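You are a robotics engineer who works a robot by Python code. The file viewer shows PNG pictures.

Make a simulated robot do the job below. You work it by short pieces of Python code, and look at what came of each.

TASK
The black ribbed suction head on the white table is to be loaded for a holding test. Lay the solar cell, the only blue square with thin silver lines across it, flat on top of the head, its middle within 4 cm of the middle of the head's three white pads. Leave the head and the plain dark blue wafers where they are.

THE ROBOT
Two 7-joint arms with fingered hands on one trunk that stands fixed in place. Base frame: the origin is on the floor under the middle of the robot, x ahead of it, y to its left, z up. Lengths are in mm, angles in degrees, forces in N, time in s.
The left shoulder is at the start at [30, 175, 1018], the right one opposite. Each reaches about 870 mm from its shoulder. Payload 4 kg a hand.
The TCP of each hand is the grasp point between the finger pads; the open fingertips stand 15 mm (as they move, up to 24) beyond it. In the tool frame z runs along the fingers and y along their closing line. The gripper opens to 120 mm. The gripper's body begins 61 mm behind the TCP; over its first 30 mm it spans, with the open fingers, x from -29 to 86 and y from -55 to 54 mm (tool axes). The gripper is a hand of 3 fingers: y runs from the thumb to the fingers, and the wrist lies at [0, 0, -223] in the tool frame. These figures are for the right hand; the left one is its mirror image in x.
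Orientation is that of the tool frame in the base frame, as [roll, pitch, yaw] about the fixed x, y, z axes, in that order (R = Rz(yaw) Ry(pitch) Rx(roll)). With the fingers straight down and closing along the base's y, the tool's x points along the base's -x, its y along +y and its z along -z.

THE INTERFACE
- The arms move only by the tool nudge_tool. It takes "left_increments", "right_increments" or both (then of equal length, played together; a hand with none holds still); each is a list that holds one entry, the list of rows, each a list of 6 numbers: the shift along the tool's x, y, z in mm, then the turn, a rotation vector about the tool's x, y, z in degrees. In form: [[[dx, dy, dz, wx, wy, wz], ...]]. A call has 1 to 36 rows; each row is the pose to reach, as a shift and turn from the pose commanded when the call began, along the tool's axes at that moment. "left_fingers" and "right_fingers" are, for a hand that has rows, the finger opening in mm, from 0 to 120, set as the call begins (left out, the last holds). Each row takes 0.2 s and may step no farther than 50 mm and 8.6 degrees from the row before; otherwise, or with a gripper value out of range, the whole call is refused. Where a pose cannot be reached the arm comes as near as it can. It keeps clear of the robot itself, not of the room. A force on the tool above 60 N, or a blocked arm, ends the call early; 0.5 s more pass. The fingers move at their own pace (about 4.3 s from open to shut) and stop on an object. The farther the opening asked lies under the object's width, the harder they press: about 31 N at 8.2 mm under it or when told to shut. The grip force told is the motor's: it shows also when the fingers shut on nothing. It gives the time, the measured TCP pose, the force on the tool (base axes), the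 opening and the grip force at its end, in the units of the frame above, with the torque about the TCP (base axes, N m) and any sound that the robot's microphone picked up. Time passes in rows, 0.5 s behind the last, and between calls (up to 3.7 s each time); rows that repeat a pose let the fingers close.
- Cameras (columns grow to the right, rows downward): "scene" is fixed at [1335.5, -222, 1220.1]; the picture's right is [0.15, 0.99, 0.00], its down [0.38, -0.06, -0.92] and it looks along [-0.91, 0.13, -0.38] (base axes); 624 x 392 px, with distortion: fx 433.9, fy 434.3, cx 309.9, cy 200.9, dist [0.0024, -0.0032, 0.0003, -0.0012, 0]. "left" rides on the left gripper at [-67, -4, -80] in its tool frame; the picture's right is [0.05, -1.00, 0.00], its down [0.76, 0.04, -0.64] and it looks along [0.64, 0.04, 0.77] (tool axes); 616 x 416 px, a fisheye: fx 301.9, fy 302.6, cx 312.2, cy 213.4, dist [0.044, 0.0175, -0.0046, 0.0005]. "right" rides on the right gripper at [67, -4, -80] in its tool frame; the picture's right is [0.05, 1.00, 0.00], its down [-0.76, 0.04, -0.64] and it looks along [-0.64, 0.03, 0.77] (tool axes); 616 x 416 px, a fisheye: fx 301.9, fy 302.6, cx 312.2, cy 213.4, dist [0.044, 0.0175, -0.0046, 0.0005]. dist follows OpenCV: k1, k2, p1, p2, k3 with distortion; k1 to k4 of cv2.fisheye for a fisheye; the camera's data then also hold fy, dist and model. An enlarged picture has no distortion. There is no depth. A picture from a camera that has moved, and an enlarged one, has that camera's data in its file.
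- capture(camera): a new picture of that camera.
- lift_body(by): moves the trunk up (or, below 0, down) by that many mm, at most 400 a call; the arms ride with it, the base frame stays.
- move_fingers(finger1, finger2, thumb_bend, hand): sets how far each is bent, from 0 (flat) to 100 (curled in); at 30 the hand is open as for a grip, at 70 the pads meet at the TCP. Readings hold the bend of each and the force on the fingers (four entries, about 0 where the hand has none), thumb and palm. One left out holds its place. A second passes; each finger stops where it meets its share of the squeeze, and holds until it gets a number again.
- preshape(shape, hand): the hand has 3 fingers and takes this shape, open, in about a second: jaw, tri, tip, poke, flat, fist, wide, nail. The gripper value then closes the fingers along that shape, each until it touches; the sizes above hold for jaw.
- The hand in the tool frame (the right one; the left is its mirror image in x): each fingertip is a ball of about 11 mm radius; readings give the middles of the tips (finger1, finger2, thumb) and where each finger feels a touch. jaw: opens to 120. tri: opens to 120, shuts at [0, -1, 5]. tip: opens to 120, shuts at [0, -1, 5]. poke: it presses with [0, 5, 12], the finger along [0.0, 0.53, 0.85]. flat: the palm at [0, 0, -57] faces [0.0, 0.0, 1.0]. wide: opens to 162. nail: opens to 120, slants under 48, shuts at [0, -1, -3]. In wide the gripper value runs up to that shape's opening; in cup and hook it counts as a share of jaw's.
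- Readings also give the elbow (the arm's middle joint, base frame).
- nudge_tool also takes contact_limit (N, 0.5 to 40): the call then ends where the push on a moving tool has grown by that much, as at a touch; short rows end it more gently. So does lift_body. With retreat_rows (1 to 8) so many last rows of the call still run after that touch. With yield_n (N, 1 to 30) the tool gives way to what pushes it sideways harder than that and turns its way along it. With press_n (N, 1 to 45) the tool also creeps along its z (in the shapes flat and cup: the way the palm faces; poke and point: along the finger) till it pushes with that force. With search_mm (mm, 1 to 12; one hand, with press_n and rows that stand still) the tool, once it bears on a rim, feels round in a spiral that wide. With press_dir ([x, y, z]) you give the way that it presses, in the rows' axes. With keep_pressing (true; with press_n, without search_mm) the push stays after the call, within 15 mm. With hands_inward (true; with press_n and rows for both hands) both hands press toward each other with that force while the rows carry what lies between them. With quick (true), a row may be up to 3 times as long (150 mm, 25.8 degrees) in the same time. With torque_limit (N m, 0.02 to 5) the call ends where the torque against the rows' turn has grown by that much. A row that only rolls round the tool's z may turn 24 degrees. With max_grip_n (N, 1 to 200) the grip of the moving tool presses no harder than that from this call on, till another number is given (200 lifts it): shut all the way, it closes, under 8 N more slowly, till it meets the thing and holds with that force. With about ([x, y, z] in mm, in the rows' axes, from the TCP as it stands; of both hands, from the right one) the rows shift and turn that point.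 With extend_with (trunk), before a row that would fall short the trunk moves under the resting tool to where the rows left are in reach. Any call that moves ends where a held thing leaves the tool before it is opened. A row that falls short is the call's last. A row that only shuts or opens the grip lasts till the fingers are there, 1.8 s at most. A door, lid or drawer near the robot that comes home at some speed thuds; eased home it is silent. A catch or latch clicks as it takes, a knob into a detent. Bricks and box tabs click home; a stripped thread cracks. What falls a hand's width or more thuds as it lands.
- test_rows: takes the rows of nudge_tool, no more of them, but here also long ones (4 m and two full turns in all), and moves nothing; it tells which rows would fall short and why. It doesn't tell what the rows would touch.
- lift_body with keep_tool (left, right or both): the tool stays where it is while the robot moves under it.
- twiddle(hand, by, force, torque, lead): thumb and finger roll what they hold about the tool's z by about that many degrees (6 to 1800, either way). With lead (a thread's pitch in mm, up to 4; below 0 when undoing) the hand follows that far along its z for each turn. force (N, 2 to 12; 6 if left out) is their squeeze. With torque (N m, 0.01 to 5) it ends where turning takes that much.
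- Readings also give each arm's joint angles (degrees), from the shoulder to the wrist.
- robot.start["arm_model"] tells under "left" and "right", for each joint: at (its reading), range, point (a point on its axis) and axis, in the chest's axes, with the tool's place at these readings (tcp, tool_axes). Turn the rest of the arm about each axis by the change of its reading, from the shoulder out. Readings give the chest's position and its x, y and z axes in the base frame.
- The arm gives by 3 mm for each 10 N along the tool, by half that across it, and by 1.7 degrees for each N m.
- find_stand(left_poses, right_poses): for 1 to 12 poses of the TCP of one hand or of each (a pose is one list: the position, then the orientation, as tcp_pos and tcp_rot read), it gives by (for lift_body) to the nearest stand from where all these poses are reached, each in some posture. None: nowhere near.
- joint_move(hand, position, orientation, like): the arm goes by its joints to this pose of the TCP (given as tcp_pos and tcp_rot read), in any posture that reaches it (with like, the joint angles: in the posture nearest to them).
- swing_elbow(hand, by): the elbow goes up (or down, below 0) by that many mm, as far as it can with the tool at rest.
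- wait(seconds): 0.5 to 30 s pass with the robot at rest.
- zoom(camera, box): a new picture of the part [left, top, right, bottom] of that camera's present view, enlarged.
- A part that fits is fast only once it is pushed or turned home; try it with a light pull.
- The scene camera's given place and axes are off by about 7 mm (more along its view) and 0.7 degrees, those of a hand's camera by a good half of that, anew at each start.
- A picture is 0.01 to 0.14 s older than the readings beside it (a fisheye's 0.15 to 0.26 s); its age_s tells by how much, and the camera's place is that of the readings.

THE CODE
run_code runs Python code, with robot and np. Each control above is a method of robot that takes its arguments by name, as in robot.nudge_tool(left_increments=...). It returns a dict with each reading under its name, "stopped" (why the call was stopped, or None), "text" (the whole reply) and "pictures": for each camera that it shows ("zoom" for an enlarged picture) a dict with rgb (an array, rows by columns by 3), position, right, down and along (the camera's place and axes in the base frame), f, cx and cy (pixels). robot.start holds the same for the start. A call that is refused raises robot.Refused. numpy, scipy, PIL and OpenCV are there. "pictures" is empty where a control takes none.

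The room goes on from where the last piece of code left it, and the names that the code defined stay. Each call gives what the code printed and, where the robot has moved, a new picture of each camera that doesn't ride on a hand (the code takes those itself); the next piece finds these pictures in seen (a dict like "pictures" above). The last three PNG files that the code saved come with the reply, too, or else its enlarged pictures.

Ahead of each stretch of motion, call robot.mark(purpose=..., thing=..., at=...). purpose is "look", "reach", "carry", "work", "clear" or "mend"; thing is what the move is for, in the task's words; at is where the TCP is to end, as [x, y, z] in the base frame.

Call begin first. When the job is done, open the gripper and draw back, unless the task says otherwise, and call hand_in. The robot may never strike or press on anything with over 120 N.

Request:
begin()

```text
The code runs in /workdir/runs/start0.
time: 0.0
left_tcp_pos: [594.3, 144.1, 1086.8]
left_tcp_rot: [-180.0, 0.0, 180.0]
left_contact_force: [-0.1, -1.4, -1.1]
left_torque: [0.0, 0.01, -0.01]
left_gripper_width: 119.8
left_finger_force: 0.0
left_shape: jaw
left_bend: [30.0, 30.0, 30.0]
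left_finger forces: [0.0, 0.0, 0.1, 0.1, 0.1, 0.0]
left_fingertips: [[-14.4, 71.5, 5.7], [14.5, 70.8, 4.5], [0.0, -72.1, 2.9]]
left_joint angles: [-17.3, 51.1, -16.2, 30.9, -7.5, 101.4, 95.4]
left_elbow: [302.7, 168.3, 1211.4]
right_tcp_pos: [552.3, -296.8, 1127.2]
right_tcp_rot: [180.0, 0.0, 179.9]
right_contact_force: [-0.2, 0.8, 0.7]
right_torque: [0.01, -0.02, -0.01]
right_gripper_width: 120.1
right_finger_force: 0.1
right_shape: jaw
right_bend: [30.0, 30.0, 30.0]
right_finger forces: [0.0, 0.1, 0.0, 0.0, 0.1, 0.0]
right_fingertips: [[14.9, 70.3, 5.6], [-15.9, 69.7, 4.6], [-0.7, -72.0, 3.0]]
right_joint angles: [0.2, 38.5, 0.4, 36.3, -21.0, 104.3, -95.2]
right_elbow: [264.9, -258.4, 1241.6]
trunk travel left (down, up): [-80.0, 460.0]
chest position: [-0.6, 0.0, 1018.3]
chest axes: [[1.0, -0.0002, -0.0005], [0.0002, 1.0, 0.0], [0.0005, 0.0, 1.0]]
at 0 s; pictures: scene
```

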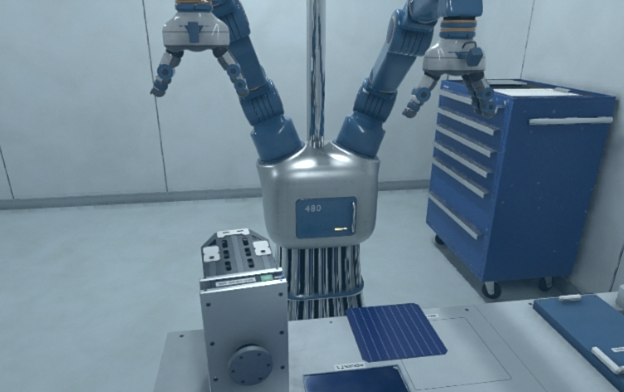

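```python
from PIL import Image
import json
print(robot.start.keys())
def save(p,name):
    Image.fromarray(np.asarray(p['rgb']).astype(np.uint8)).save(name)
P={}
for c in ['left','right']:
    r=robot.capture(camera=c)
    p=r['pictures'][c]; P[c+'0']=p
    print({k:v for k,v in p.items() if k!='rgb'})
    save(p,c+'0.png')
p=robot.start['pictures']['scene']; P['scene0']=p
print({k:v for k,v in p.items() if k!='rgb'})
r=robot.zoom(camera='scene',box=[150,192,470,392])
p=r['pictures']['zoom'];P['z0']=p
print({k:v for k,v in p.items() if k!='rgb'},p['rgb'].shape)
save(p,'z0.png')
print(robot.start['arm_model'])
```

```text
dict_keys(['stopped', 'text', 'time', 'left_tcp_pos', 'left_tcp_rot', 'left_contact_force', 'left_torque', 'left_gripper_width', 'left_finger_force', 'left_shape', 'left_bend', 'left_finger forces', 'left_fingertips', 'left_joint angles', 'left_elbow', 'right_tcp_pos', 'right_tcp_rot', 'right_contact_force', 'right_torque', 'right_gripper_width', 'right_finger_force', 'right_shape', 'right_bend', 'right_finger forces', 'right_fingertips', 'right_joint angles', 'right_elbow', 'trunk travel left (down, up)', 'chest position', 'chest axes', 'pictures', 'arm_model'])
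{'position': array([ 662.9,  141.6, 1167. ]), 'right': array([-5.550e-02, -9.984e-01, -1.000e-04]), 'down': array([-0.765 ,  0.0424,  0.6426]), 'along': array([-0.6416,  0.0357, -0.7662]), 'f': 301.9, 'cx': 312.2, 'cy': 213.4, 'fy': 302.6, 'dist': array([ 0.044 ,  0.0175, -0.0046,  0.0005]), 'model': 'fisheye', 'age_s': 0.192}
{'position': array([ 485.3, -300.6, 1207.2]), 'right': array([-0.0545,  0.9985, -0.001 ]), 'down': array([0.7644, 0.0423, 0.6433]), 'along': array([ 0.6424,  0.0344, -0.7656]), 'f': 301.9, 'cx': 312.2, 'cy': 213.4, 'fy': 302.6, 'dist': array([ 0.044 ,  0.0175, -0.0046,  0.0005]), 'model': 'fisheye', 'age_s': 0.205}
{'position': array([1335.5, -222. , 1220.1]), 'right': array([0.1457, 0.9893, 0.    ]), 'down': array([ 0.3792, -0.0558, -0.9236]), 'along': array([-0.9138,  0.1345, -0.3832]), 'f': 433.9, 'cx': 309.9, 'cy': 200.9, 'fy': 434.3, 'dist': array([ 0.0024, -0.0032,  0.0003, -0.0012,  0.    ]), 'model': 'radial', 'age_s': 0.116}
{'position': array([1335.5, -222. , 1220.1]), 'right': array([0.1457, 0.9893, 0.    ]), 'down': array([ 0.3792, -0.0558, -0.9236]), 'along': array([-0.9138,  0.1345, -0.3832]), 'f': 843.4, 'cx': 311.3, 'cy': 17.2, 'age_s': 0.116} (388, 624, 3)
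{'left': {'at': [-17.34, 51.14, -16.17, 30.85, -7.54, 101.4, 95.4], 'range': [[-129.0, 129.0], [-84.0, 118.0], [-147.0, 147.0], [2.0, 147.0], [-164.0, 164.0], [-115.0, 115.0], [-172.0, 172.0]], 'point': [[29.6, 120.1, -150.1], [29.5, 175.0, 0.2], [103.7, 174.7, 67.0], [300.5, 167.7, 196.6], [389.8, 164.0, 251.2], [593.6, 144.7, 292.8], [593.7, 144.7, 222.8]], 'axis': [[-0.0005, 0.3429, 0.9394], [0.2982, 0.8967, -0.3272], [-0.743, 0.0029, -0.6693], [0.1195, 0.9845, -0.1284], [-0.9756, 0.0924, -0.1993], [0.0943, 0.9955, 0.0002], [-0.0017, 0.0, 1.0]], 'slides': [False, False, False, False, False, False, False], 'tcp': [593.9, 144.7, 70.2], 'tool_axes': [[-1.0, 0.0001, -0.0017], [0.0001, 1.0, 0.0], [0.0017, 0.0, -1.0]]}, 'right': {'at': [0.16, 38.49, 0.43, 36.26, -21.01, 104.33, -95.22], 'range': [[-129.0, 129.0], [-84.0, 118.0], [-147.0, 147.0], [2.0, 147.0], [-164.0, 164.0], [-115.0, 115.0], [-172.0, 172.0]], 'point': [[29.6, -120.1, -150.1], [29.5, -175.0, 0.2], [91.6, -202.0, 73.6], [264.7, -257.0, 223.9], [350.0, -277.8, 280.8], [551.6, -296.3, 332.7], [551.6, -296.3, 262.7]], 'axis': [[0.0005, 0.3429, -0.9394], [0.0026, 0.9394, 0.3429], [0.622, -0.27, 0.735], [-0.0033, 0.9378, 0.3473], [0.9647, -0.0885, 0.2482], [0.0914, 0.9958, 0.0], [0.0006, -0.0001, -1.0]], 'slides': [False, False, False, False, False, False, False], 'tcp': [551.7, -296.3, 110.1], 'tool_axes': [[-1.0, 0.0004, -0.0006], [0.0004, 1.0, -0.0001], [0.0006, -0.0001, -1.0]]}}
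at 0 s; pictures: left0.png, right0.png, z0.png
```

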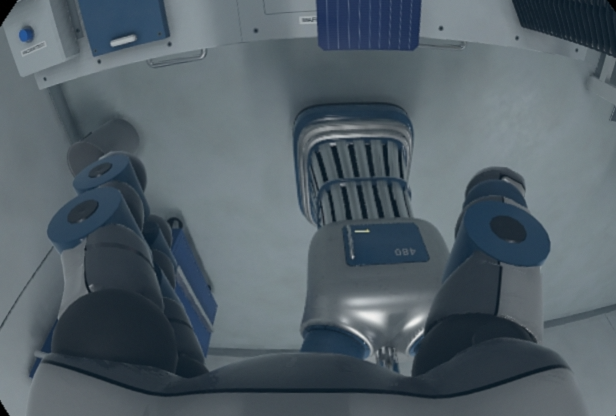

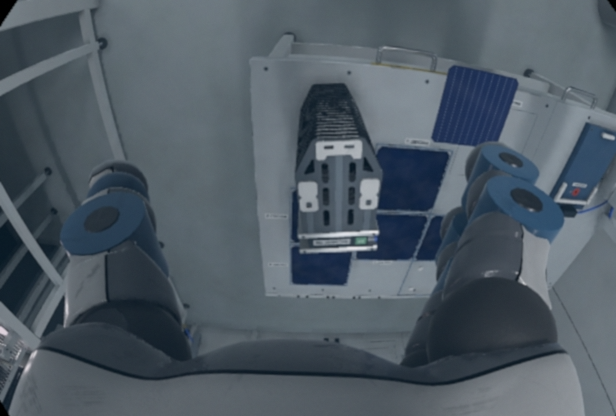

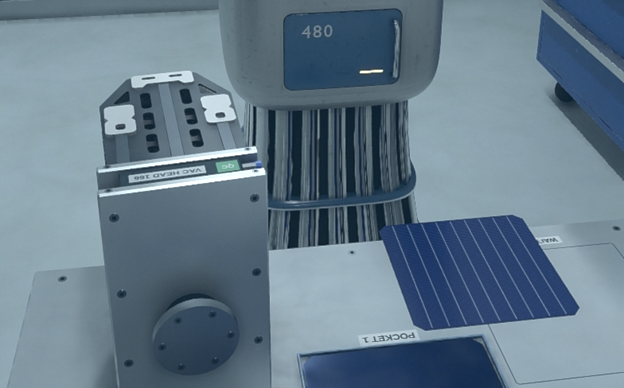

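```python
def Z(cam,box,name):
    r=robot.zoom(camera=cam,box=box); p=r['pictures']['zoom']; P[name]=p; save(p,name+'.png')
    print(name,{k:v for k,v in p.items() if k!='rgb'},p['rgb'].shape)
    return p
Z('scene',[330,285,470,373],'zs_cell')
Z('right',[410,50,560,160],'zr_cell')
Z('left',[290,0,450,100],'zl_cell')
```

```text
zs_cell {'position': array([1335.5, -222. , 1220.1]), 'right': array([0.1457, 0.9893, 0.    ]), 'down': array([ 0.3792, -0.0558, -0.9236]), 'along': array([-0.9138,  0.1345, -0.3832]), 'f': 1916.8, 'cx': -86.6, 'cy': -371.3, 'age_s': 0.116} (388, 624, 3)
zr_cell {'position': array([ 485.3, -300.6, 1207.2]), 'right': array([-0.0545,  0.9985, -0.001 ]), 'down': array([0.7644, 0.0423, 0.6433]), 'along': array([ 0.6424,  0.0344, -0.7656]), 'f': 772.0, 'cx': -260.6, 'cy': 667.0, 'age_s': 0.205} (616, 616, 3)
zl_cell {'position': array([ 662.9,  141.6, 1167. ]), 'right': array([-5.550e-02, -9.984e-01, -1.000e-04]), 'down': array([-0.765 ,  0.0424,  0.6426]), 'along': array([-0.6416,  0.0357, -0.7662]), 'f': 936.1, 'cx': 80.1, 'cy': 904.8, 'age_s': 0.192} (616, 616, 3)
at 0 s; pictures: zs_cell.png, zr_cell.png, zl_cell.png
```

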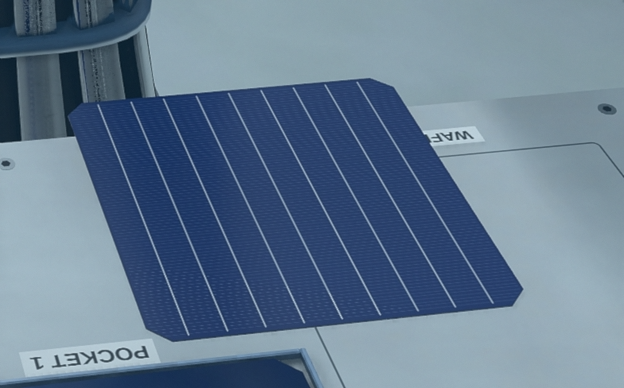

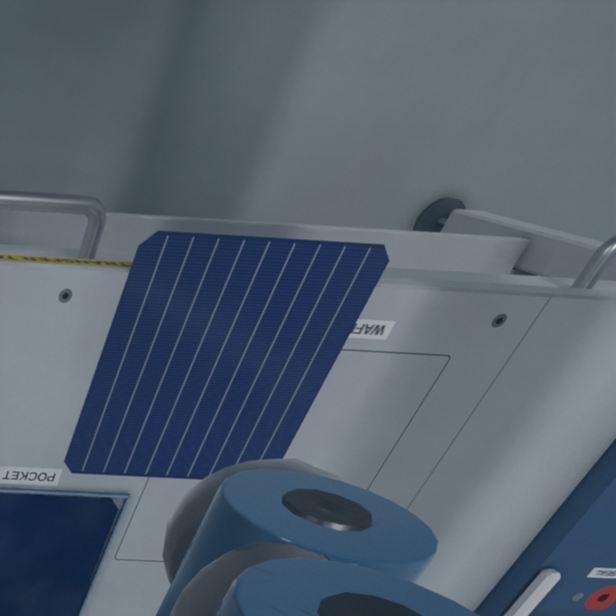

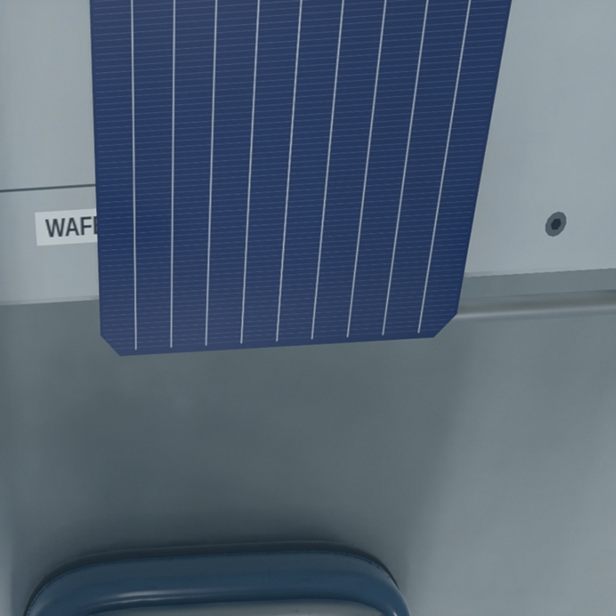

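```python
Z('scene',[180,218,300,298],'zs_head')
Z('right',[260,130,420,260],'zr_head')
Z('right',[230,30,530,310],'zr_all')
```

```text
zs_head {'position': array([1335.5, -222. , 1220.1]), 'right': array([0.1457, 0.9893, 0.    ]), 'down': array([ 0.3792, -0.0558, -0.9236]), 'along': array([-0.9138,  0.1345, -0.3832]), 'f': 2109.9, 'cx': 651.3, 'cy': -83.2, 'age_s': 0.116} (388, 624, 3)
zr_head {'position': array([ 485.3, -300.6, 1207.2]), 'right': array([-0.0545,  0.9985, -0.001 ]), 'down': array([0.7644, 0.0423, 0.6433]), 'along': array([ 0.6424,  0.0344, -0.7656]), 'f': 1104.8, 'cx': 196.7, 'cy': 380.7, 'age_s': 0.205} (616, 616, 3)
zr_all {'position': array([ 485.3, -300.6, 1207.2]), 'right': array([-0.0545,  0.9985, -0.001 ]), 'down': array([0.7644, 0.0423, 0.6433]), 'along': array([ 0.6424,  0.0344, -0.7656]), 'f': 481.4, 'cx': 150.0, 'cy': 410.0, 'age_s': 0.205} (616, 616, 3)
at 0 s; pictures: zs_head.png, zr_head.png, zr_all.png
```

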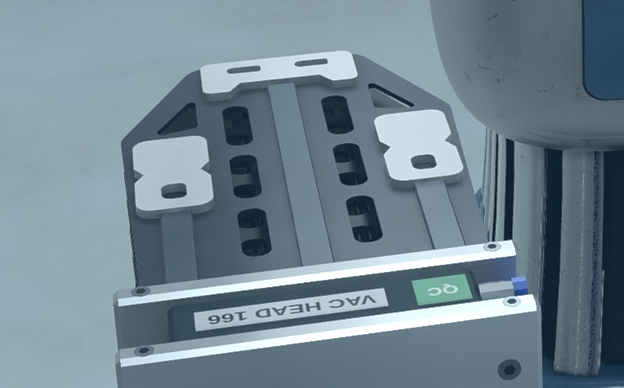

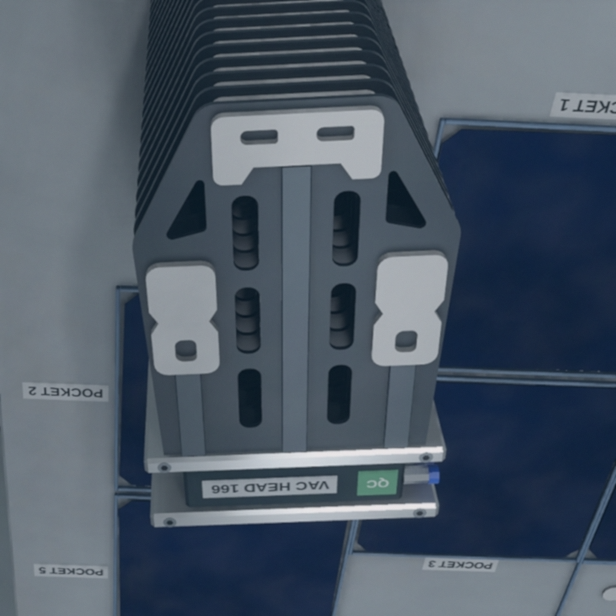

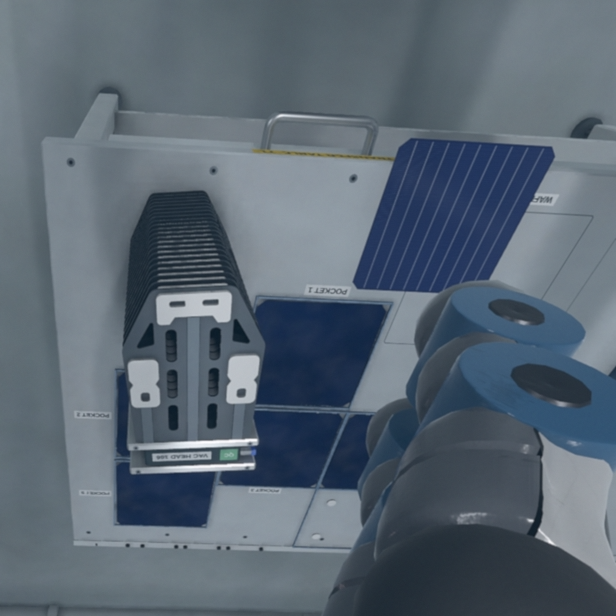

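```python
import cv2
np.set_printoptions(precision=1,suppress=True)
def ray(p,u,v):
    if p.get('model')=='fisheye':
        K=np.array([[p['f'],0,p['cx']],[0,p['fy'],p['cy']],[0,0,1]])
        x,y=cv2.fisheye.undistortPoints(np.array([[[u,v]]],float),K,np.array(p['dist']))[0,0]
    elif p.get('model')=='radial':
        K=np.array([[p['f'],0,p['cx']],[0,p['fy'],p['cy']],[0,0,1]])
        x,y=cv2.undistortPoints(np.array([[[u,v]]],float),K,np.array(p['dist']))[0,0]
    else:
        x=(u-p['cx'])/p['f'];y=(v-p['cy'])/p['f']
    d=x*np.array(p['right'])+y*np.array(p['down'])+np.array(p['along'])
    return np.array(p['position'],float),d/np.linalg.norm(d)
def tri(*obs):
    A=np.zeros((3,3));b=np.zeros(3);R=[]
    for n,u,v in obs:
        o,d=ray(P[n],u,v);M=np.eye(3)-np.outer(d,d);A+=M;b+=M@o;R.append((o,M))
    X=np.linalg.solve(A,b)
    return X,[round(float(np.linalg.norm(M@(X-o))),1) for o,M in R]
def onz(n,u,v,z):
    o,d=ray(P[n],u,v);return o+d*(z-o[2])/d[2]
pts={
'f-':[('zs_cell',83,103),('zr_cell',158,231),('zl_cell',435,337)],
's-':[('zs_cell',68,117),('zr_cell',138,246),('zl_cell',457,315)],
'f+':[('zs_cell',370,78),('zr_cell',384,245),('zl_cell',121,356)],
's+':[('zs_cell',392,87),('zr_cell',389,260),('zl_cell',101,334)],
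'bs-':[('zs_cell',146,328),('zr_cell',65,461)],
'bb-':[('zs_cell',173,341),('zr_cell',73,473)],
'screw1':[('zs_cell',6,163),('zr_cell',65,296),('zl_cell',555,224)],
'screw2':[('zs_cell',606,109),('zr_cell',499,320)],
'slot-':[('zs_head',244,70),('zr_head',259,136)],
'slot+':[('zs_head',311,63),('zr_head',336,133)],
'hole-':[('zs_head',174,190),('zr_head',186,350)],
'hole+':[('zs_head',423,161),('zr_head',406,340)],
'pl1-':[('zs_head',141,291),('zr_head',164,467)],
'pl1+':[('zs_head',492,246),('zr_head',426,457)],
'pl2-':[('zs_head',144,350),('zr_head',169,522)],
'pl2+':[('zs_head',512,301),('zr_head',420,513)],
}
for k,o in pts.items():
    print(k,*tri(*o), tri(*o[1:]) if len(o)==3 else '')
```

```text
f- [574.4 -25.4 643.8] [0.5, 1.2, 1.4] (array([574.3, -25.3, 644.9]), [1.2, 1.2])
s- [583.3 -34.7 643.1] [0.7, 1.6, 1.9] (array([583.2, -34.4, 644.3]), [1.7, 1.7])
f+ [574.2 124.7 642.8] [2.7, 1.7, 2.0] (array([574.5, 126.1, 643.4]), [1.2, 1.2])
s+ [583.1 133.6 642.4] [3.3, 1.4, 2.4] (array([583.6, 135.7, 641.8]), [0.8, 0.8])
bs- [733.2 -35.7 647.7] [0.2, 0.2] 
bb- [742.4 -26.6 648.2] [0.3, 0.3] 
screw1 [615.9 -72.  644.2] [0.4, 1.5, 1.5] (array([616.1, -71.9, 643.4]), [1.5, 1.5])
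screw2 [615.9 228.4 644.4] [2.1, 2.1] 
slot- [ 652.6 -269.4  883.6] [2.2, 2.2] 
slot+ [ 650.4 -245.3  883.5] [1.6, 1.6] 
hole- [ 739.6 -288.5  886.3] [2.4, 2.4] 
hole+ [ 731.4 -208.9  885.5] [1.2, 1.2] 
pl1- [ 799.4 -294.4  887.6] [2.6, 2.6] 
pl1+ [ 789.1 -190.8  886.9] [1.1, 1.1] 
pl2- [ 831.  -291.1  888.3] [2.6, 2.6] 
pl2+ [ 820.9 -187.5  887.6] [1.1, 1.1]
at 0 s; pictures: none, as the robot has not moved
```

```python
for n,u,v in [('zl_cell',0,304),('zl_cell',97,299),('zl_cell',467,277),('zl_cell',615,268),('zl_cell',462,302),('zl_cell',615,293),('zs_cell',0,142),('zs_cell',72,137),('zs_cell',410,106),('zs_cell',620,87),('zr_cell',0,262),('zr_cell',128,268),('zr_cell',380,282),('zr_cell',550,295),('zr_all',268,118),('zr_all',375,120),('zr_all',42,140)]:
    print(n,u,v,onz(n,u,v,643.5))
for u,v in [(212,115),(382,108),(214,184),(381,177),(146,264),(215,261),(155,375),(219,372),(378,255),(447,252),(372,365),(438,364),(200,102),(392,94),(133,245),(461,225),(145,459),(444,447)]:
    print(u,v,onz('zr_head',u,v,885))
Z('scene',[140,10,260,110],'zs_rhand')
Z('scene',[395,30,515,130],'zs_lhand')
Z('right',[40,140,200,320],'zr_thumb')
```

```text
zl_cell 0 304 [598.1 183.3 643.5]
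zl_cell 97 299 [597.6 137.3 643.5]
zl_cell 467 277 [596.7 -35.7 643.5]
zl_cell 615 268 [ 596.4 -103.6  643.5]
zl_cell 462 302 [586.8 -35.4 643.5]
zl_cell 615 293 [ 586.4 -106.6  643.5]
zs_cell 0 142 [598.7 -71.8 643.5]
zs_cell 72 137 [600.  -37.  643.5]
zs_cell 410 106 [600.5 132.4 643.5]
zs_cell 620 87 [601.  241.8 643.5]
zr_cell 0 262 [ 599.2 -122.2  643.5]
zr_cell 128 268 [598.1 -36.3 643.5]
zr_cell 380 282 [597.3 135.9 643.5]
zr_cell 550 295 [598.8 255.7 643.5]
zr_all 268 118 [ 565.9 -177.   643.5]
zr_all 375 120 [561.7 -68.2 643.5]
zr_all 42 140 [ 598.4 -407.4  643.5]
212 115 [ 645.6 -287.3  885. ]
382 108 [ 640.2 -233.9  885. ]
214 184 [ 670.3 -285.   885. ]
381 177 [ 664.7 -230.2  885. ]
146 264 [ 703.4 -306.7  885. ]
215 261 [ 700.8 -282.7  885. ]
155 375 [ 753.7 -302.1  885. ]
219 372 [ 750.9 -277.9  885. ]
378 255 [ 695.2 -226.3  885. ]
447 252 [ 692.6 -202.6  885. ]
372 365 [ 744.3 -220.7  885. ]
438 364 [ 742.4 -196.   885. ]
200 102 [ 641.4 -291.3  885. ]
392 94 [ 635.4 -231.5  885. ]
133 245 [ 695.8 -311.4  885. ]
461 225 [ 681.5 -200.   885. ]
145 459 [ 798.2 -304.8  885. ]
444 447 [ 784.8 -185.2  885. ]
zs_rhand {'position': array([1335.5, -222. , 1220.1]), 'right': array([0.1, 1. , 0. ]), 'down': array([ 0.4, -0.1, -0.9]), 'along': array([-0.9,  0.1, -0.4]), 'f': 1686.2, 'cx': 738.2, 'cy': 740.9, 'age_s': 0.116} (388, 624, 3)
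zs_lhand {'position': array([1335.5, -222. , 1220.1]), 'right': array([0.1, 1. , 0. ]), 'down': array([ 0.4, -0.1, -0.9]), 'along': array([-0.9,  0.1, -0.4]), 'f': 1683.4, 'cx': -251.9, 'cy': 663.1, 'age_s': 0.116} (388, 624, 3)
zr_thumb {'position': array([ 485.3, -300.6, 1207.2]), 'right': array([-0.1,  1. , -0. ]), 'down': array([0.8, 0. , 0.6]), 'along': array([ 0.6,  0. , -0.8]), 'f': 728.4, 'cx': 898.0, 'cy': 250.2, 'age_s': 0.205} (616, 616, 3)
at 0 s; pictures: zs_rhand.png, zs_lhand.png, zr_thumb.png
```

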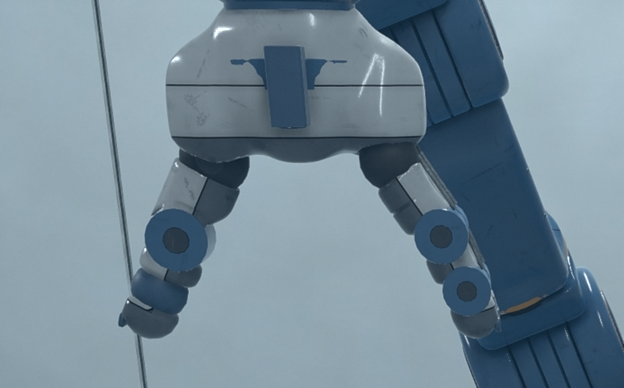

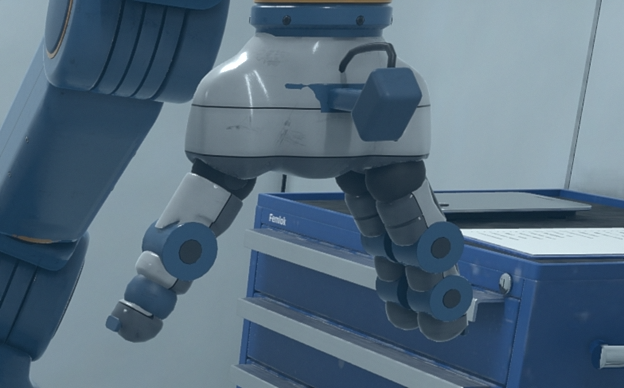

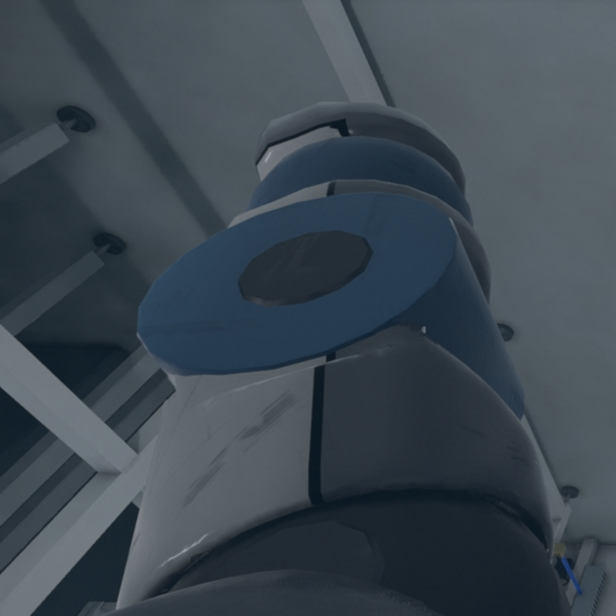

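```python
from scipy.spatial.transform import Rotation as Rot, Slerp
np.set_printoptions(precision=2,suppress=True)
def Rof(rpy): return Rot.from_euler('xyz',rpy,degrees=True).as_matrix()
def rpy(R): return Rot.from_matrix(R).as_euler('xyz',degrees=True)
def Rz(a): return Rot.from_euler('z',a,degrees=True).as_matrix()
def Ry(a): return Rot.from_euler('y',a,degrees=True).as_matrix()
def Rx(a): return Rot.from_euler('x',a,degrees=True).as_matrix()
RB=np.array([[0,-1,0],[0,0,-1],[1,0,0]],float).T   # fingers below
RT=np.array([[0,1,0],[0,0,1],[1,0,0]],float).T    # fingers on top
def G(pitch,yaw=0,B=RB): return Rz(yaw)@Ry(pitch)@B
def rel(p0,R0,poses):
    return [[*map(float,R0.T@(np.array(p)-p0)),*map(float,Rot.from_matrix(R0.T@R).as_rotvec(degrees=True))] for p,R in poses]
S=robot.start
for h in ['left','right']:
    p0=np.array(S[h+'_tcp_pos']);R0=Rof(S[h+'_tcp_rot'])
    for nm,B,pt in [('below',RB,10),('top',RT,-10)]:
        poses=[([520,49,655],G(pt,0,B)),([579,49,644],G(pt,0,B)),([560,49,700],G(pt,0,B)),([560,0,920],G(pt,0,B)),([608,-264,920],G(pt,6,B)),([608,-264,886],G(pt,6,B))]
        r=robot.test_rows(**{h+'_increments':[rel(p0,R0,poses)]})
        print(h,nm,r['text'],'\n')
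```

```text
left below every row is in reach
left fingertips at the last pose, as now bent (base frame): [[600.0, -249.0, 816.0], [603.0, -279.0, 816.0], [624.0, -262.0, 957.0]] 

left top every row is in reach
left fingertips at the last pose, as now bent (base frame): [[602.0, -279.0, 958.0], [599.0, -249.0, 958.0], [624.0, -262.0, 817.0]] 

right below every row is in reach
right fingertips at the last pose, as now bent (base frame): [[602.0, -279.0, 817.0], [599.0, -249.0, 817.0], [623.0, -262.0, 957.0]] 

right top every row is in reach
right fingertips at the last pose, as now bent (base frame): [[599.0, -249.0, 956.0], [602.0, -279.0, 956.0], [623.0, -262.0, 816.0]]
at 0 s; pictures: scene
```

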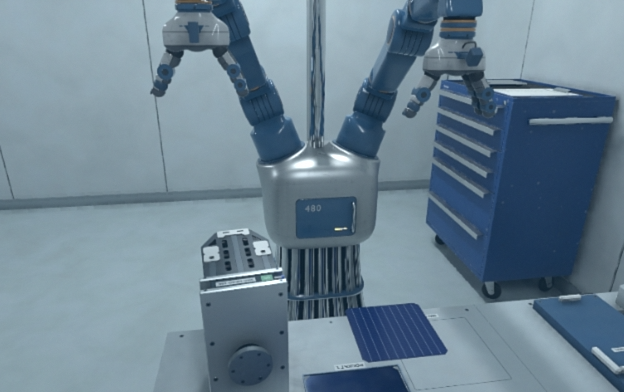

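```python
AM=S['arm_model'];CH=np.array(S['chest position'])
def fk(h,q,ch=CH):
    m=AM[h];R=np.eye(3);t=np.zeros(3);ax=[];pt=[]
    for i in range(7):
        a=np.array(m['axis'][i]);a=a/np.linalg.norm(a);p=np.array(m['point'][i])
        ax.append(R@a);pt.append(R@p+t+ch)
        Ri=Rot.from_rotvec(a*np.radians(q[i]-m['at'][i])).as_matrix()
        t=R@(p-Ri@p)+t;R=R@Ri
    return R@np.array(m['tcp'])+t+ch,R@np.array(m['tool_axes']).T,np.array(ax),np.array(pt)
def ik(h,q,p,R,n=60):
    q=np.array(q,float);rg=np.array(AM[h]['range'])
    for _ in range(n):
        pp,RR,ax,pt=fk(h,q)
        e=np.r_[(np.array(p)-pp)/300,Rot.from_matrix(R@RR.T).as_rotvec()]
        J=np.vstack([np.cross(ax,pp-pt).T/300,ax.T])
        dq=J.T@np.linalg.solve(J@J.T+1e-4*np.eye(6),e)
        q=np.clip(q+np.clip(np.degrees(dq),-5,5),rg[:,0],rg[:,1])
        if np.linalg.norm(e)<1e-4:break
    return q,np.linalg.norm(e)
def lin(a,b,n):
    sl=Slerp([0,1],Rot.from_matrix([a[1],b[1]]))
    return [(np.array(a[0])*(1-s)+np.array(b[0])*s,sl(s).as_matrix()) for s in np.linspace(0,1,n+1)[1:]]
for h in ['left','right']:
    p0=np.array(S[h+'_tcp_pos']);R0=Rof(S[h+'_tcp_rot'])
    for nm,B,pt in [('below',RB,10),('top',RT,-10)]:
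        poses=[(p0,R0),([520,49,655],G(pt,0,B)),([579,49,644],G(pt,0,B)),([560,49,700],G(pt,0,B)),([560,0,920],G(pt,0,B)),([608,-264,920],G(pt,6,B)),([608,-264,886],G(pt,6,B))]
        q=S[h+'_joint angles'];print(h,nm)
        for k,(a,b) in enumerate(zip(poses[:-1],poses[1:])):
            for i,(p,R) in enumerate(lin(a,b,20)):
                q,e=ik(h,q,p,R)
                if k==0 and i%4==3 and nm=='below':print('    ',q.round(0),round(e,3))
            print(q.round(0),round(e,3),fk(h,q)[3][3].round(0))
```

```text
left below
     [-19.  33. -16.  81.  -2.  55. 110.] 0.0
     [-13.  29. -11. 108.   9.  13. 112.] 0.0
     [ 12.  41.  15. 124.   7. -31. 117.] 0.0
     [ 18.  67.  18. 124.  -5. -71. 128.] 0.0
     [ 20.  95.  17. 106. -14. -96. 138.] 0.0
[ 20.  95.  17. 106. -14. -96. 138.] 0.0 [341. 251. 924.]
[ 19.  96.  19.  94. -13. -86. 139.] 0.0 [343. 242. 924.]
[ 19.  88.  21. 107. -10. -91. 136.] 0.0 [349. 259. 966.]
[ 13.  63.  43. 124.  16. -90. 123.] 0.0 [ 335.  263. 1121.]
[-26.  92.  47.  61.  27. -85. 107.] 0.0 [ 314.    1. 1041.]
[-26.  96.  46.  59.  26. -84. 110.] 0.0 [ 312.   -3. 1021.]
left top
[-42. 118. -35.  91.  53. -94.  24.] 0.001 [251. -48. 906.]
[-34. 118. -38.  78.  47. -88.  17.] 0.0 [275. -16. 895.]
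[-40. 110. -36.  94.  47. -92.  22.] 0.0 [274. -42. 949.]
[-60.  77. -41. 120.  41. -81.  17.] 0.0 [ 215.  -66. 1156.]
[-60.  96. -27.  54.  74. -66. -38.] 0.0 [ 206. -107. 1053.]
[-59. 101. -27.  50.  75. -67. -38.] 0.0 [ 210. -106. 1023.]
right below
     [ -7.  24.   2.  86. -37.  64. -84.] 0.0
     [-22.  28.  -9. 111. -70.  40. -54.] 0.0
     [ -36.   47.  -18.  122. -118.   43.   -6.] 0.0
     [ -38.   73.  -16.  116. -135.   66.    9.] 0.0
     [ -42.  100.  -18.   97. -138.   80.    5.] 0.0
[ -42.  100.  -18.   97. -138.   80.    5.] 0.0 [ 276.   50. 1002.]
[ -37.  102.  -22.   85. -141.   72.    1.] 0.0 [290.  32. 983.]
[ -42.   93.  -21.   98. -141.   75.    3.] 0.0 [ 284.   41. 1043.]
[ -51.   55.  -29.  124. -148.   64.   -2.] 0.0 [ 228.  -29. 1245.]
[ -32.  118. -111.  121. -164.   87.  103.] 0.35 [301.  -2. 927.]
[ -34.  118. -103.  119. -164.   85.   97.] 0.263 [296.   3. 925.]
right top
[  20.  118.   29.   81.  -39. -101.  -54.] 0.006 [ 297. -186.  819.]
[ 14. 118.  28.  67. -32. -93. -46.] 0.001 [ 304. -158.  829.]
[ 15. 110.  30.  84. -31. -99. -53.] 0.0 [ 325. -185.  863.]
[  22.   80.   44.  120.  -18. -102.  -67.] 0.0 [ 347. -279. 1015.]
[ 54.  57.  37. 116. -42. -67. -34.] 0.0 [ 221. -439. 1091.]
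[ 53.  62.  35. 113. -45. -68. -34.] 0.0 [ 229. -440. 1062.]
at 0 s; pictures: none, as the robot has not moved
```

```python
def ease(n):
    t=np.linspace(0,1,n+1)[1:];return t*t*(3-2*t)
def bez(pts,R0,R1,n):
    pts=np.array(pts,float)
    def ev(t):
        q=pts.copy()
        while len(q)>1:q=q[:-1]*(1-t)+q[1:]*t
        return q[0]
    T=np.linspace(0,1,400);C=np.array([ev(t) for t in T]);L=np.r_[0,np.cumsum(np.linalg.norm(np.diff(C,axis=0),axis=1))]
    sl=Slerp([0,1],Rot.from_matrix([R0,R1]))
    return [(ev(np.interp(s*L[-1],L,T)),sl(min(s,1)).as_matrix()) for s in ease(n)]
cmd=[np.array(S['left_tcp_pos']),Rof(S['left_tcp_rot'])]
def show(r):
    print('\n'.join(l for l in r['text'].split('\n') if not l.startswith('right_')));print('stopped',r['stopped'])
def go(poses,**kw):
    global last
    rows=rel(cmd[0],cmd[1],poses)
    r=robot.nudge_tool(left_increments=[rows],**kw);last=r
    if r['stopped']: cmd[:]=[np.array(r['left_tcp_pos']),Rof(r['left_tcp_rot'])]
    else: cmd[:]=[np.array(poses[-1][0],float),poses[-1][1]]
    show(r);return r
def C(cam,name):
    p=robot.capture(camera=cam)['pictures'][cam];P[name]=p;save(p,name+'.png');return p
poses=bez([cmd[0],[545,90,880],[485,50,665],[535,50,646]],cmd[1],G(10),26)
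rows=rel(*cmd,poses)
t=robot.test_rows(left_increments=[rows]);print(t['text'])
if 'every row is in reach' in t['text']:
    robot.mark(purpose='reach',thing='solar cell',at=[535,50,646])
    go(poses,left_fingers=30)
    C('left','l1');Z('left',[160,60,460,300],'zl1');Z('scene',[320,250,460,370],'zs1')
```

```text
every row is in reach
left fingertips at the last pose, as now bent (base frame): [[528.0, 66.0, 576.0], [528.0, 36.0, 576.0], [551.0, 51.0, 717.0]]
time: 5.6
left_tcp_pos: [537.0, 50.5, 646.4]
left_tcp_rot: [-100.2, 0.2, -90.2]
left_contact_force: [0.5, 0.3, -0.6]
left_torque: [0.01, -0.01, 0.01]
left_gripper_width: 31.1
left_finger_force: 0.0
left_shape: jaw
left_bend: [61.0, 61.0, 60.0]
left_finger forces: [0.0, 0.1, 0.1, 0.0, 0.0, 0.1]
left_fingertips: [[-14.7, 24.3, 3.7], [15.2, 24.8, 4.3], [0.6, -27.0, 2.8]]
left_joint angles: [18.9, 94.9, 16.3, 102.8, -13.4, -93.6, 139.3]
left_elbow: [342.1, 241.6, 922.6]
left joints allow a turn about the tool's z of: [360.0, -70.0]
trunk travel left (down, up): [-80.0, 460.0]
chest position: [0.5, 0.1, 1017.4]
chest axes: [[1.0, -0.0002, -0.0005], [0.0002, 1.0, 0.0001], [0.0005, -0.0001, 1.0]]
stopped None
zl1 {'position': array([459.3, 116.3, 663.9]), 'right': array([ 0.18, -0.06,  0.98]), 'down': array([-0.64, -0.76,  0.07]), 'along': array([ 0.74, -0.65, -0.17]), 'f': 530.3, 'cx': 313.0, 'cy': 381.4, 'age_s': 0.186} (616, 616, 3)
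zs1 {'position': array([1335.5, -222. , 1220.1]), 'right': array([0.15, 0.99, 0.  ]), 'down': array([ 0.38, -0.06, -0.92]), 'along': array([-0.91,  0.13, -0.38]), 'f': 1405.1, 'cx': 52.2, 'cy': -158.9, 'age_s': 0.11} (388, 624, 3)
at 6 s; pictures: scene, l1.png, zl1.png, zs1.png
```

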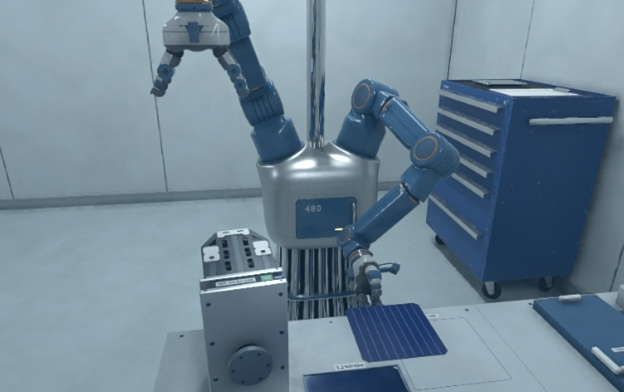

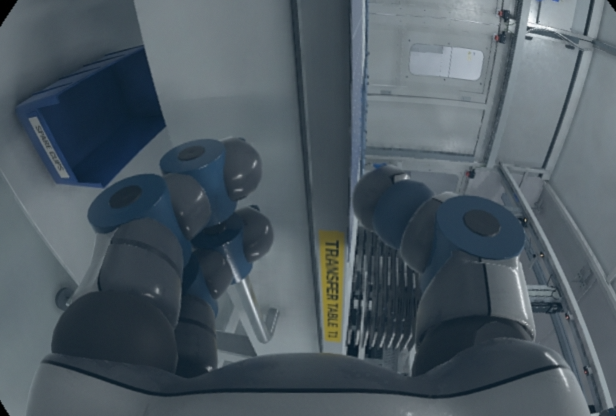

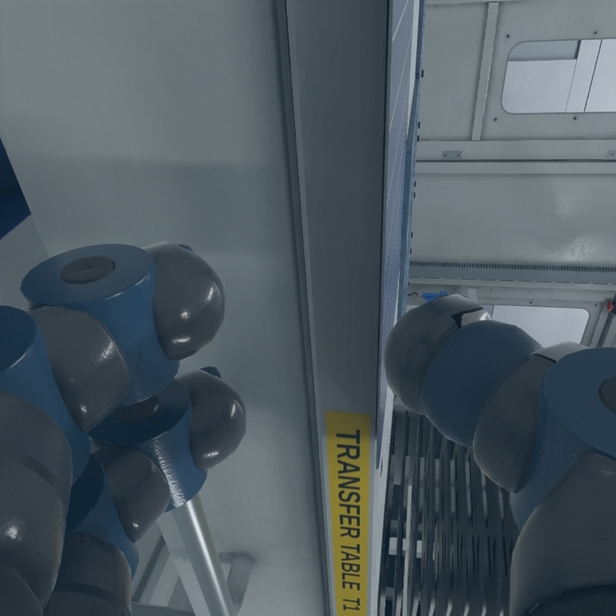

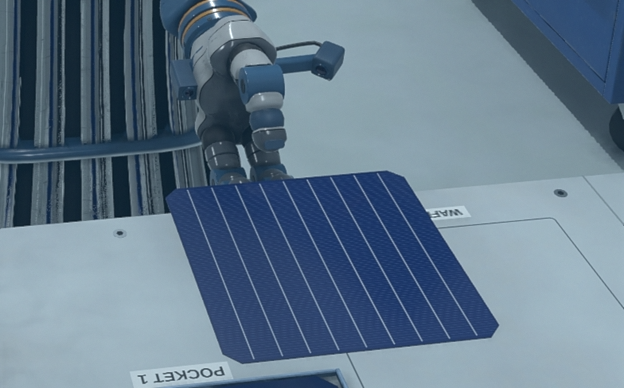

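```python
def onx(n,u,v,x):
    o,d=ray(P[n],u,v);return o+d*(x-o[0])/d[0]
def proj(n,X):
    p=P[n];d=np.array(X,float)-p['position'];c=np.array([d@p['right'],d@p['down'],d@p['along']])
    if p.get('model')=='fisheye':
        K=np.array([[p['f'],0,p['cx']],[0,p['fy'],p['cy']],[0,0,1]])
        return cv2.fisheye.distortPoints(np.array([[c[:2]/c[2]]]),K,np.array(p['dist']))[0,0]
    return np.array([p['cx']+p['f']*c[0]/c[2],p['cy']+p['f']*c[1]/c[2]])
for u,v in [(390,0),(386,200),(383,290),(378,460)]: print(onx('zl1',u,v,574.3))
for u,v in [(374,420),(368,600),(316,420),(288,10)]: print('table',onx('zl1',u,v,597.5))
def tips(r):
    R=Rof(r['left_tcp_rot']);return np.array(r['left_tcp_pos'])+np.array(r['left_fingertips'])@R.T
for t in tips(last): print(t,proj('zl1',t),11*530.3/((t-P['zl1']['position'])@P['zl1']['along']))
Z('left',[300,190,400,290],'zl1b');Z('left',[310,0,410,100],'zl1c');Z('right',[420,10,540,110],'zr1')
```

```text
[574.3  106.45 656.56]
[574.3   70.67 656.95]
[574.3   48.07 656.91]
[574.3  -14.88 657.  ]
table [597.5  -19.83 653.71]
table [ 597.5  -151.85  652.7 ]
table [597.5  -22.31 632.17]
table [597.5  103.63 632.89]
[536.39  65.29 621.88] [178.1  306.75] 59.824799633121096
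[536.79  35.39 621.18] [205.83 420.97] 49.7676159531245
[544.53  49.78 672.48] [450.74 363.11] 55.59902710804163
zl1b {'position': array([459.3, 116.3, 663.9]), 'right': array([ 0.18, -0.06,  0.98]), 'down': array([-0.64, -0.76,  0.07]), 'along': array([ 0.74, -0.65, -0.17]), 'f': 1786.0, 'cx': 73.2, 'cy': 142.7, 'age_s': 0.186} (616, 616, 3)
zl1c {'position': array([459.3, 116.3, 663.9]), 'right': array([ 0.18, -0.06,  0.98]), 'down': array([-0.64, -0.76,  0.07]), 'along': array([ 0.74, -0.65, -0.17]), 'f': 1333.4, 'cx': 52.2, 'cy': 1136.5, 'age_s': 0.186} (616, 616, 3)
zr1 {'position': array([ 485.4, -300.6, 1207.4]), 'right': array([-0.05,  1.  , -0.  ]), 'down': array([0.76, 0.04, 0.64]), 'along': array([ 0.64,  0.03, -0.77]), 'f': 901.7, 'cx': -346.7, 'cy': 902.3, 'age_s': 0.2} (616, 616, 3)
at 6 s; pictures: zl1b.png, zl1c.png, zr1.png
```

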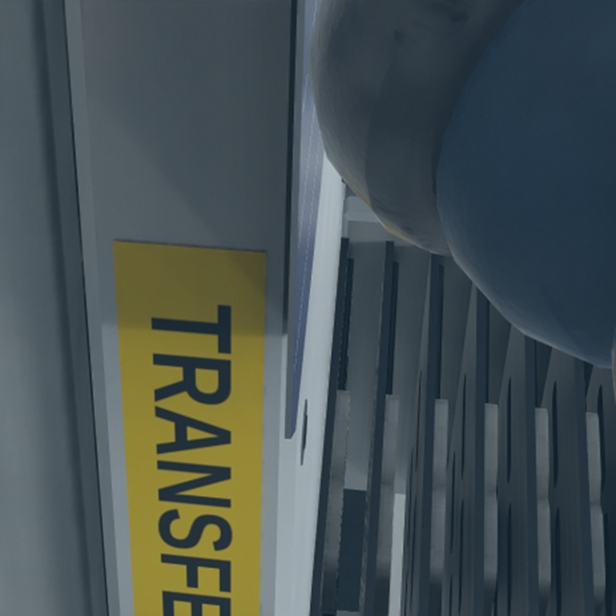

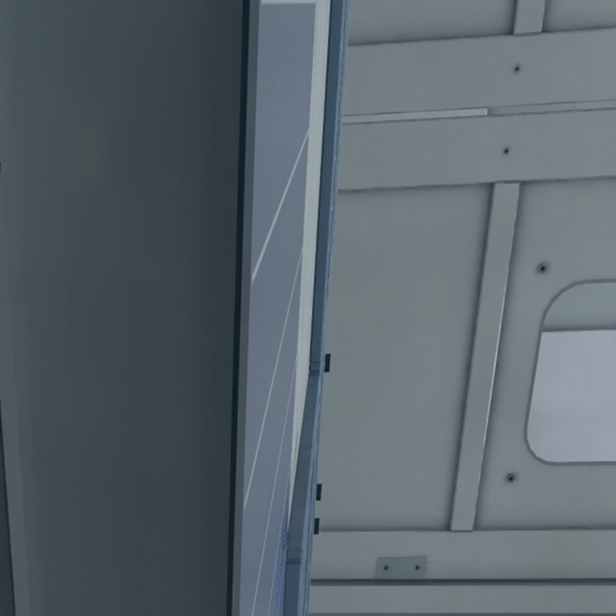

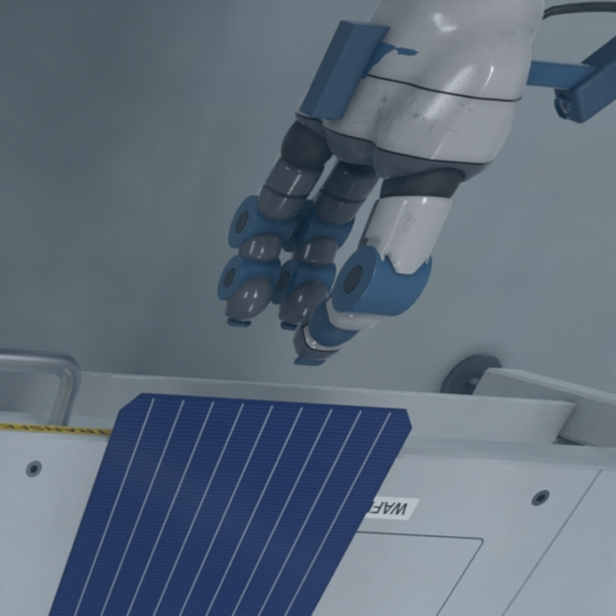

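```python
Z('left',[180,125,320,275],'zl1f');Z('left',[335,150,435,250],'zl1t');Z('right',[455,35,515,80],'zr1f')
```

```text
zl1f {'position': array([459.3, 116.3, 663.9]), 'right': array([ 0.18, -0.06,  0.98]), 'down': array([-0.64, -0.76,  0.07]), 'along': array([ 0.74, -0.65, -0.17]), 'f': 1150.9, 'cx': 566.5, 'cy': 364.9, 'age_s': 0.186} (616, 616, 3)
zl1t {'position': array([459.3, 116.3, 663.9]), 'right': array([ 0.18, -0.06,  0.98]), 'down': array([-0.64, -0.76,  0.07]), 'along': array([ 0.74, -0.65, -0.17]), 'f': 1723.5, 'cx': -130.3, 'cy': 389.8, 'age_s': 0.186} (616, 616, 3)
zr1f {'position': array([ 485.4, -300.6, 1207.4]), 'right': array([-0.05,  1.  , -0.  ]), 'down': array([0.76, 0.04, 0.64]), 'along': array([ 0.64,  0.03, -0.77]), 'f': 1845.8, 'cx': -992.2, 'cy': 1475.9, 'age_s': 0.2} (616, 616, 3)
at 6 s; pictures: zl1f.png, zl1t.png, zr1f.png
```

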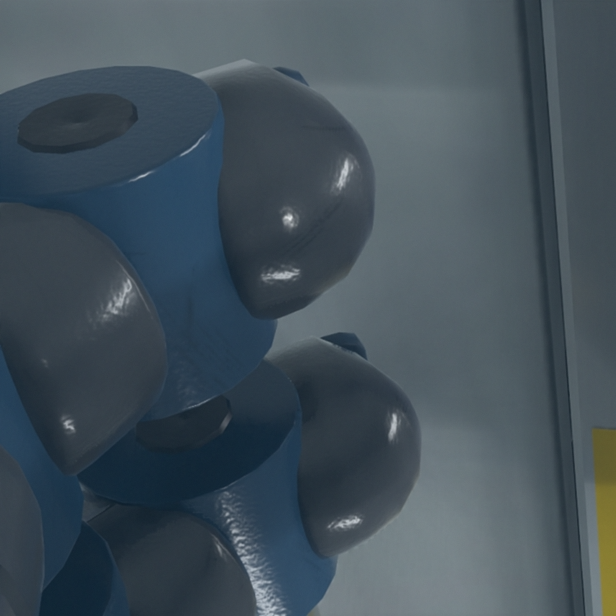

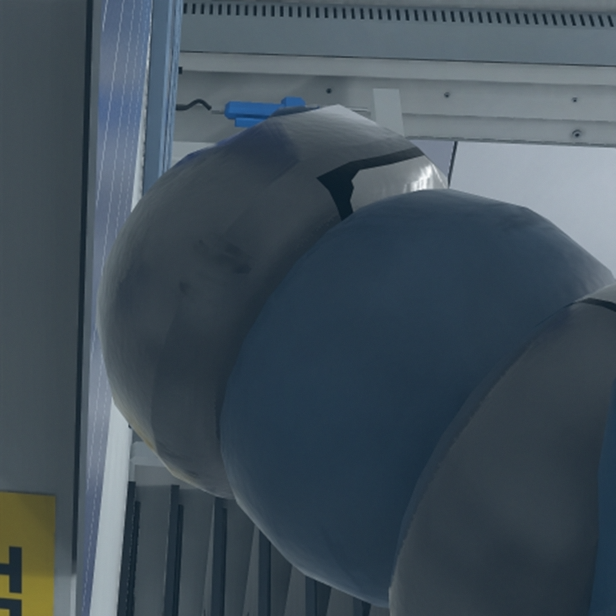

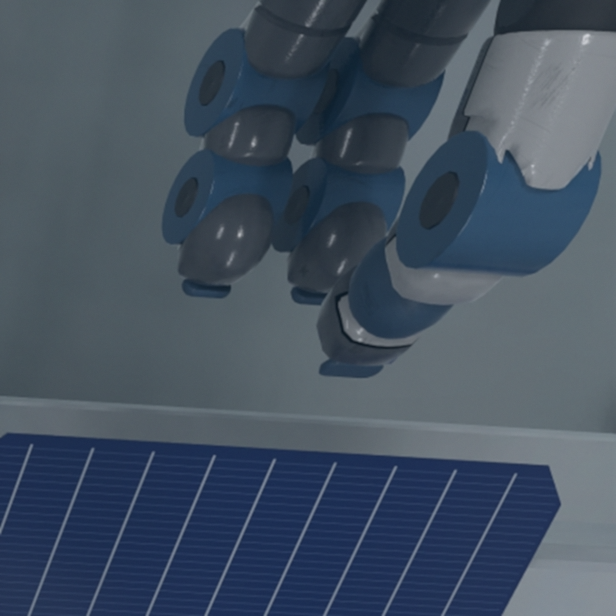

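```python
from scipy.optimize import least_squares
T1=tips(last);r1=last
camof=lambda n:{'s':0,'l':1,'r':2}[n[1] if n[0]=='z' else n[0]]
def projc(n,X,E):
    p=P[n];B=np.array([p['right'],p['down'],p['along']]);e=E[camof(n)]
    c=Rot.from_rotvec(np.radians(e[3:])).apply(B@(np.array(X,float)-p['position'])-e[:3])
    return np.array([p['cx']+p['f']*c[0]/c[2],p['cy']+p['f']*c[1]/c[2]])
def rayc(n,u,v,E):
    p=P[n];B=np.array([p['right'],p['down'],p['along']]);e=E[camof(n)]
    d=B.T@Rot.from_rotvec(np.radians(e[3:])).inv().apply([(u-p['cx'])/p['f'],(v-p['cy'])/p['f'],1])
    return p['position']+B.T@e[:3],d/np.linalg.norm(d)
def cellpts(c):
    x,y,z,yaw,s,k=c;h=s/2
    L={'f-':(-h,-h+k),'s-':(-h+k,-h),'f+':(-h,h-k),'s+':(-h+k,h),'bs-':(h-k,-h),'bb-':(h,-h+k),'bs+':(h-k,h),'bb+':(h,h-k)}
    return {n:np.array([x,y,z])+Rz(yaw)@np.array([*v,0]) for n,v in L.items()}
obs={k:list(v) for k,v in pts.items()}
obs['bs+']=[('zs_cell',523,289)];obs['bb+']=[('zs_cell',514,306)]
obs['f+']+=[('zr1f',549,465)];obs['s+']+=[('zr1f',561,503)];obs['f-']+=[('zr1f',7,433),('zl1b',291,438)]
obs['screw1']+=[('zl1b',304,431)]
free=['screw1','screw2','slot-','slot+','hole-','hole+','pl1-','pl1+','pl2-','pl2+']
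sil=[(0,'zl1f',[(330,102),(365,145),(375,190),(368,235),(345,278),(305,305)]),(1,'zl1f',[(385,372),(410,400),(421,445),(415,485),(398,515),(365,540)]),(2,'zl1t',[(180,165),(135,207),(104,265),(98,320),(112,395),(150,450),(195,486)])]
tipobs=[(1,'zr1f',225,243),(0,'zr1f',335,250),(2,'zr1f',365,322),(2,'zs1',268,143)]
edge=[('zl1c',260,0),('zl1c',251,300),('zl1c',240,610),('zl1t',101,0),('zl1t',92,250),('zl1t',82,600),('zl1b',304,0)]
tedge=[('zl_cell',0,304),('zl_cell',97,299),('zl_cell',467,277),('zl_cell',615,268),('zs_cell',0,142),('zs_cell',72,137),('zs_cell',410,106),('zs_cell',620,87),('zr_cell',0,262),('zr_cell',128,268),('zr_cell',380,282),('zl1b',277,600),('zl1b',283,480)]
def lined(o,d,a,u):
    n=np.cross(d,u);n/=np.linalg.norm(n);return (a-o)@n
def unpack(x):
    return x[:18].reshape(3,6),x[18:24],x[24:28],x[28:].reshape(-1,2)
def res(x):
    E,c,(xe,ye,zp,zq),F=unpack(x);r=[]
    r+=list(E[0]/[5,5,8,.5,.5,.5])+list(E[1]/[3,3,4,.3,.3,.3])+list(E[2]/[3,3,4,.3,.3,.3])
    X=cellpts(c)
    for n,f in zip(free,F): X[n]=np.r_[f,c[2]-1 if n[:2]=='sc' else zq if n[:2]=='pl' else zp]
    for k,o in obs.items():
        for n,u,v in o: r+=list((projc(n,X[k],E)-[u,v])/(1.0+P[n]['f']/1000))
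    for i,n,L in sil:
        for u,v in L:
            o,d=rayc(n,u,v,E);r.append((np.linalg.norm(np.cross(T1[i]-o,d))-10.5)/1.5)
    for i,n,u,v in tipobs: r+=list((projc(n,T1[i],E)-[u,v])/(P[n]['f']/300))
    for n,u,v in edge:
        o,d=rayc(n,u,v,E);r.append(lined(o,d,X['f-'],X['f+']-X['f-'])/.4)
    for n,u,v in tedge:
        o,d=rayc(n,u,v,E);r.append(lined(o,d,np.array([xe,50,c[2]-1]),Rz(ye)@[0,1,0])/1.0)
    return np.array(r)
x0=np.r_[np.zeros(18),658,49,655,0,166,9,598,0,885,885,np.concatenate([tri(*pts[n])[0][:2] for n in free])]
sol=least_squares(res,x0);E,c,o4,F=unpack(sol.x);sd=np.sqrt(np.diag(np.linalg.inv(sol.jac.T@sol.jac)))
print(sol.cost,len(sol.fun));print(E);print(c,sd[18:24]);print(o4,sd[24:28]);print(dict(zip(free,F)))
print(sol.fun.round(1))
```

```text
14.346218364221548 153
[[-0.2  -1.34 -8.85 -0.78 -0.18  0.1 ]
 [ 2.17  0.67 -2.04 -0.01 -0.1   0.05]
 [ 5.11  1.54 -0.03  0.15 -0.14 -0.39]]
[659.24  50.41 659.57  -0.06 165.15   8.83] [0.74 0.8  0.54 0.19 0.72 0.33]
[599.59  -0.15 894.54 895.  ] [0.73 0.21 1.42 1.43]
{'screw1': array([617.06, -69.13]), 'screw2': array([617.52, 230.14]), 'slot-': array([ 649.69, -265.88]), 'slot+': array([ 647.48, -241.99]), 'hole-': array([ 736.22, -285.01]), 'hole+': array([ 727.96, -205.84]), 'pl1-': array([ 795.92, -291.04]), 'pl1+': array([ 785.54, -187.86]), 'pl2-': array([ 827.7 , -287.92]), 'pl2+': array([ 817.44, -184.49])}
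[-0.  -0.3 -1.1 -1.6 -0.4  0.2  0.7  0.2 -0.5 -0.  -0.3  0.2  1.7  0.5
 -0.   0.5 -0.5 -1.3 -0.3  0.2  0.1 -0.1 -0.4 -0.2  0.5  0.1 -0.2  0.2
  0.2 -0.4  0.6 -0.2 -0.  -0.8 -0.2  0.1  0.1 -0.5 -0.1 -0.3 -0.2  0.
  0.3  0.   0.2  0.   0.3  0.6 -0.1  0.1  0.4  0.4 -0.3  0.3  0.2  0.3
 -0.6 -0.1  0.1  0.7  0.3 -0.4  0.4  0.1 -1.2 -0.2  0.2  0.4 -0.1 -0.3
 -0.2 -0.3  0.1  0.1  0.  -0.2 -0.   0.1  0.1  0.2 -0.1 -0.1 -0.   0.2
  0.  -0.1 -0.  -0.2  0.   0.1 -0.1  0.   0.1  0.  -0.   0.   0.  -0.
  0.   0.2  0.  -0.1  0.   0.2 -0.5 -0.   0.1  0.2 -0.  -0.2 -0.1 -0.2
 -0.1  0.2  0.3  0.5  0.6  0.5  0.5  0.3  0.2  0.1  0.2  0.3  0.5 -0.4
  0.7 -0.3  0.4  0.6 -1.   0.2 -1.3  0.1 -0.1 -0.1  0.2  0.4 -0.   0.3
 -0.5 -0.2 -0.  -0.  -0.  -0.7 -0.3 -0.2 -0.3  0.6  1.   1.3  1. ]
at 6 s; pictures: none, as the robot has not moved
```

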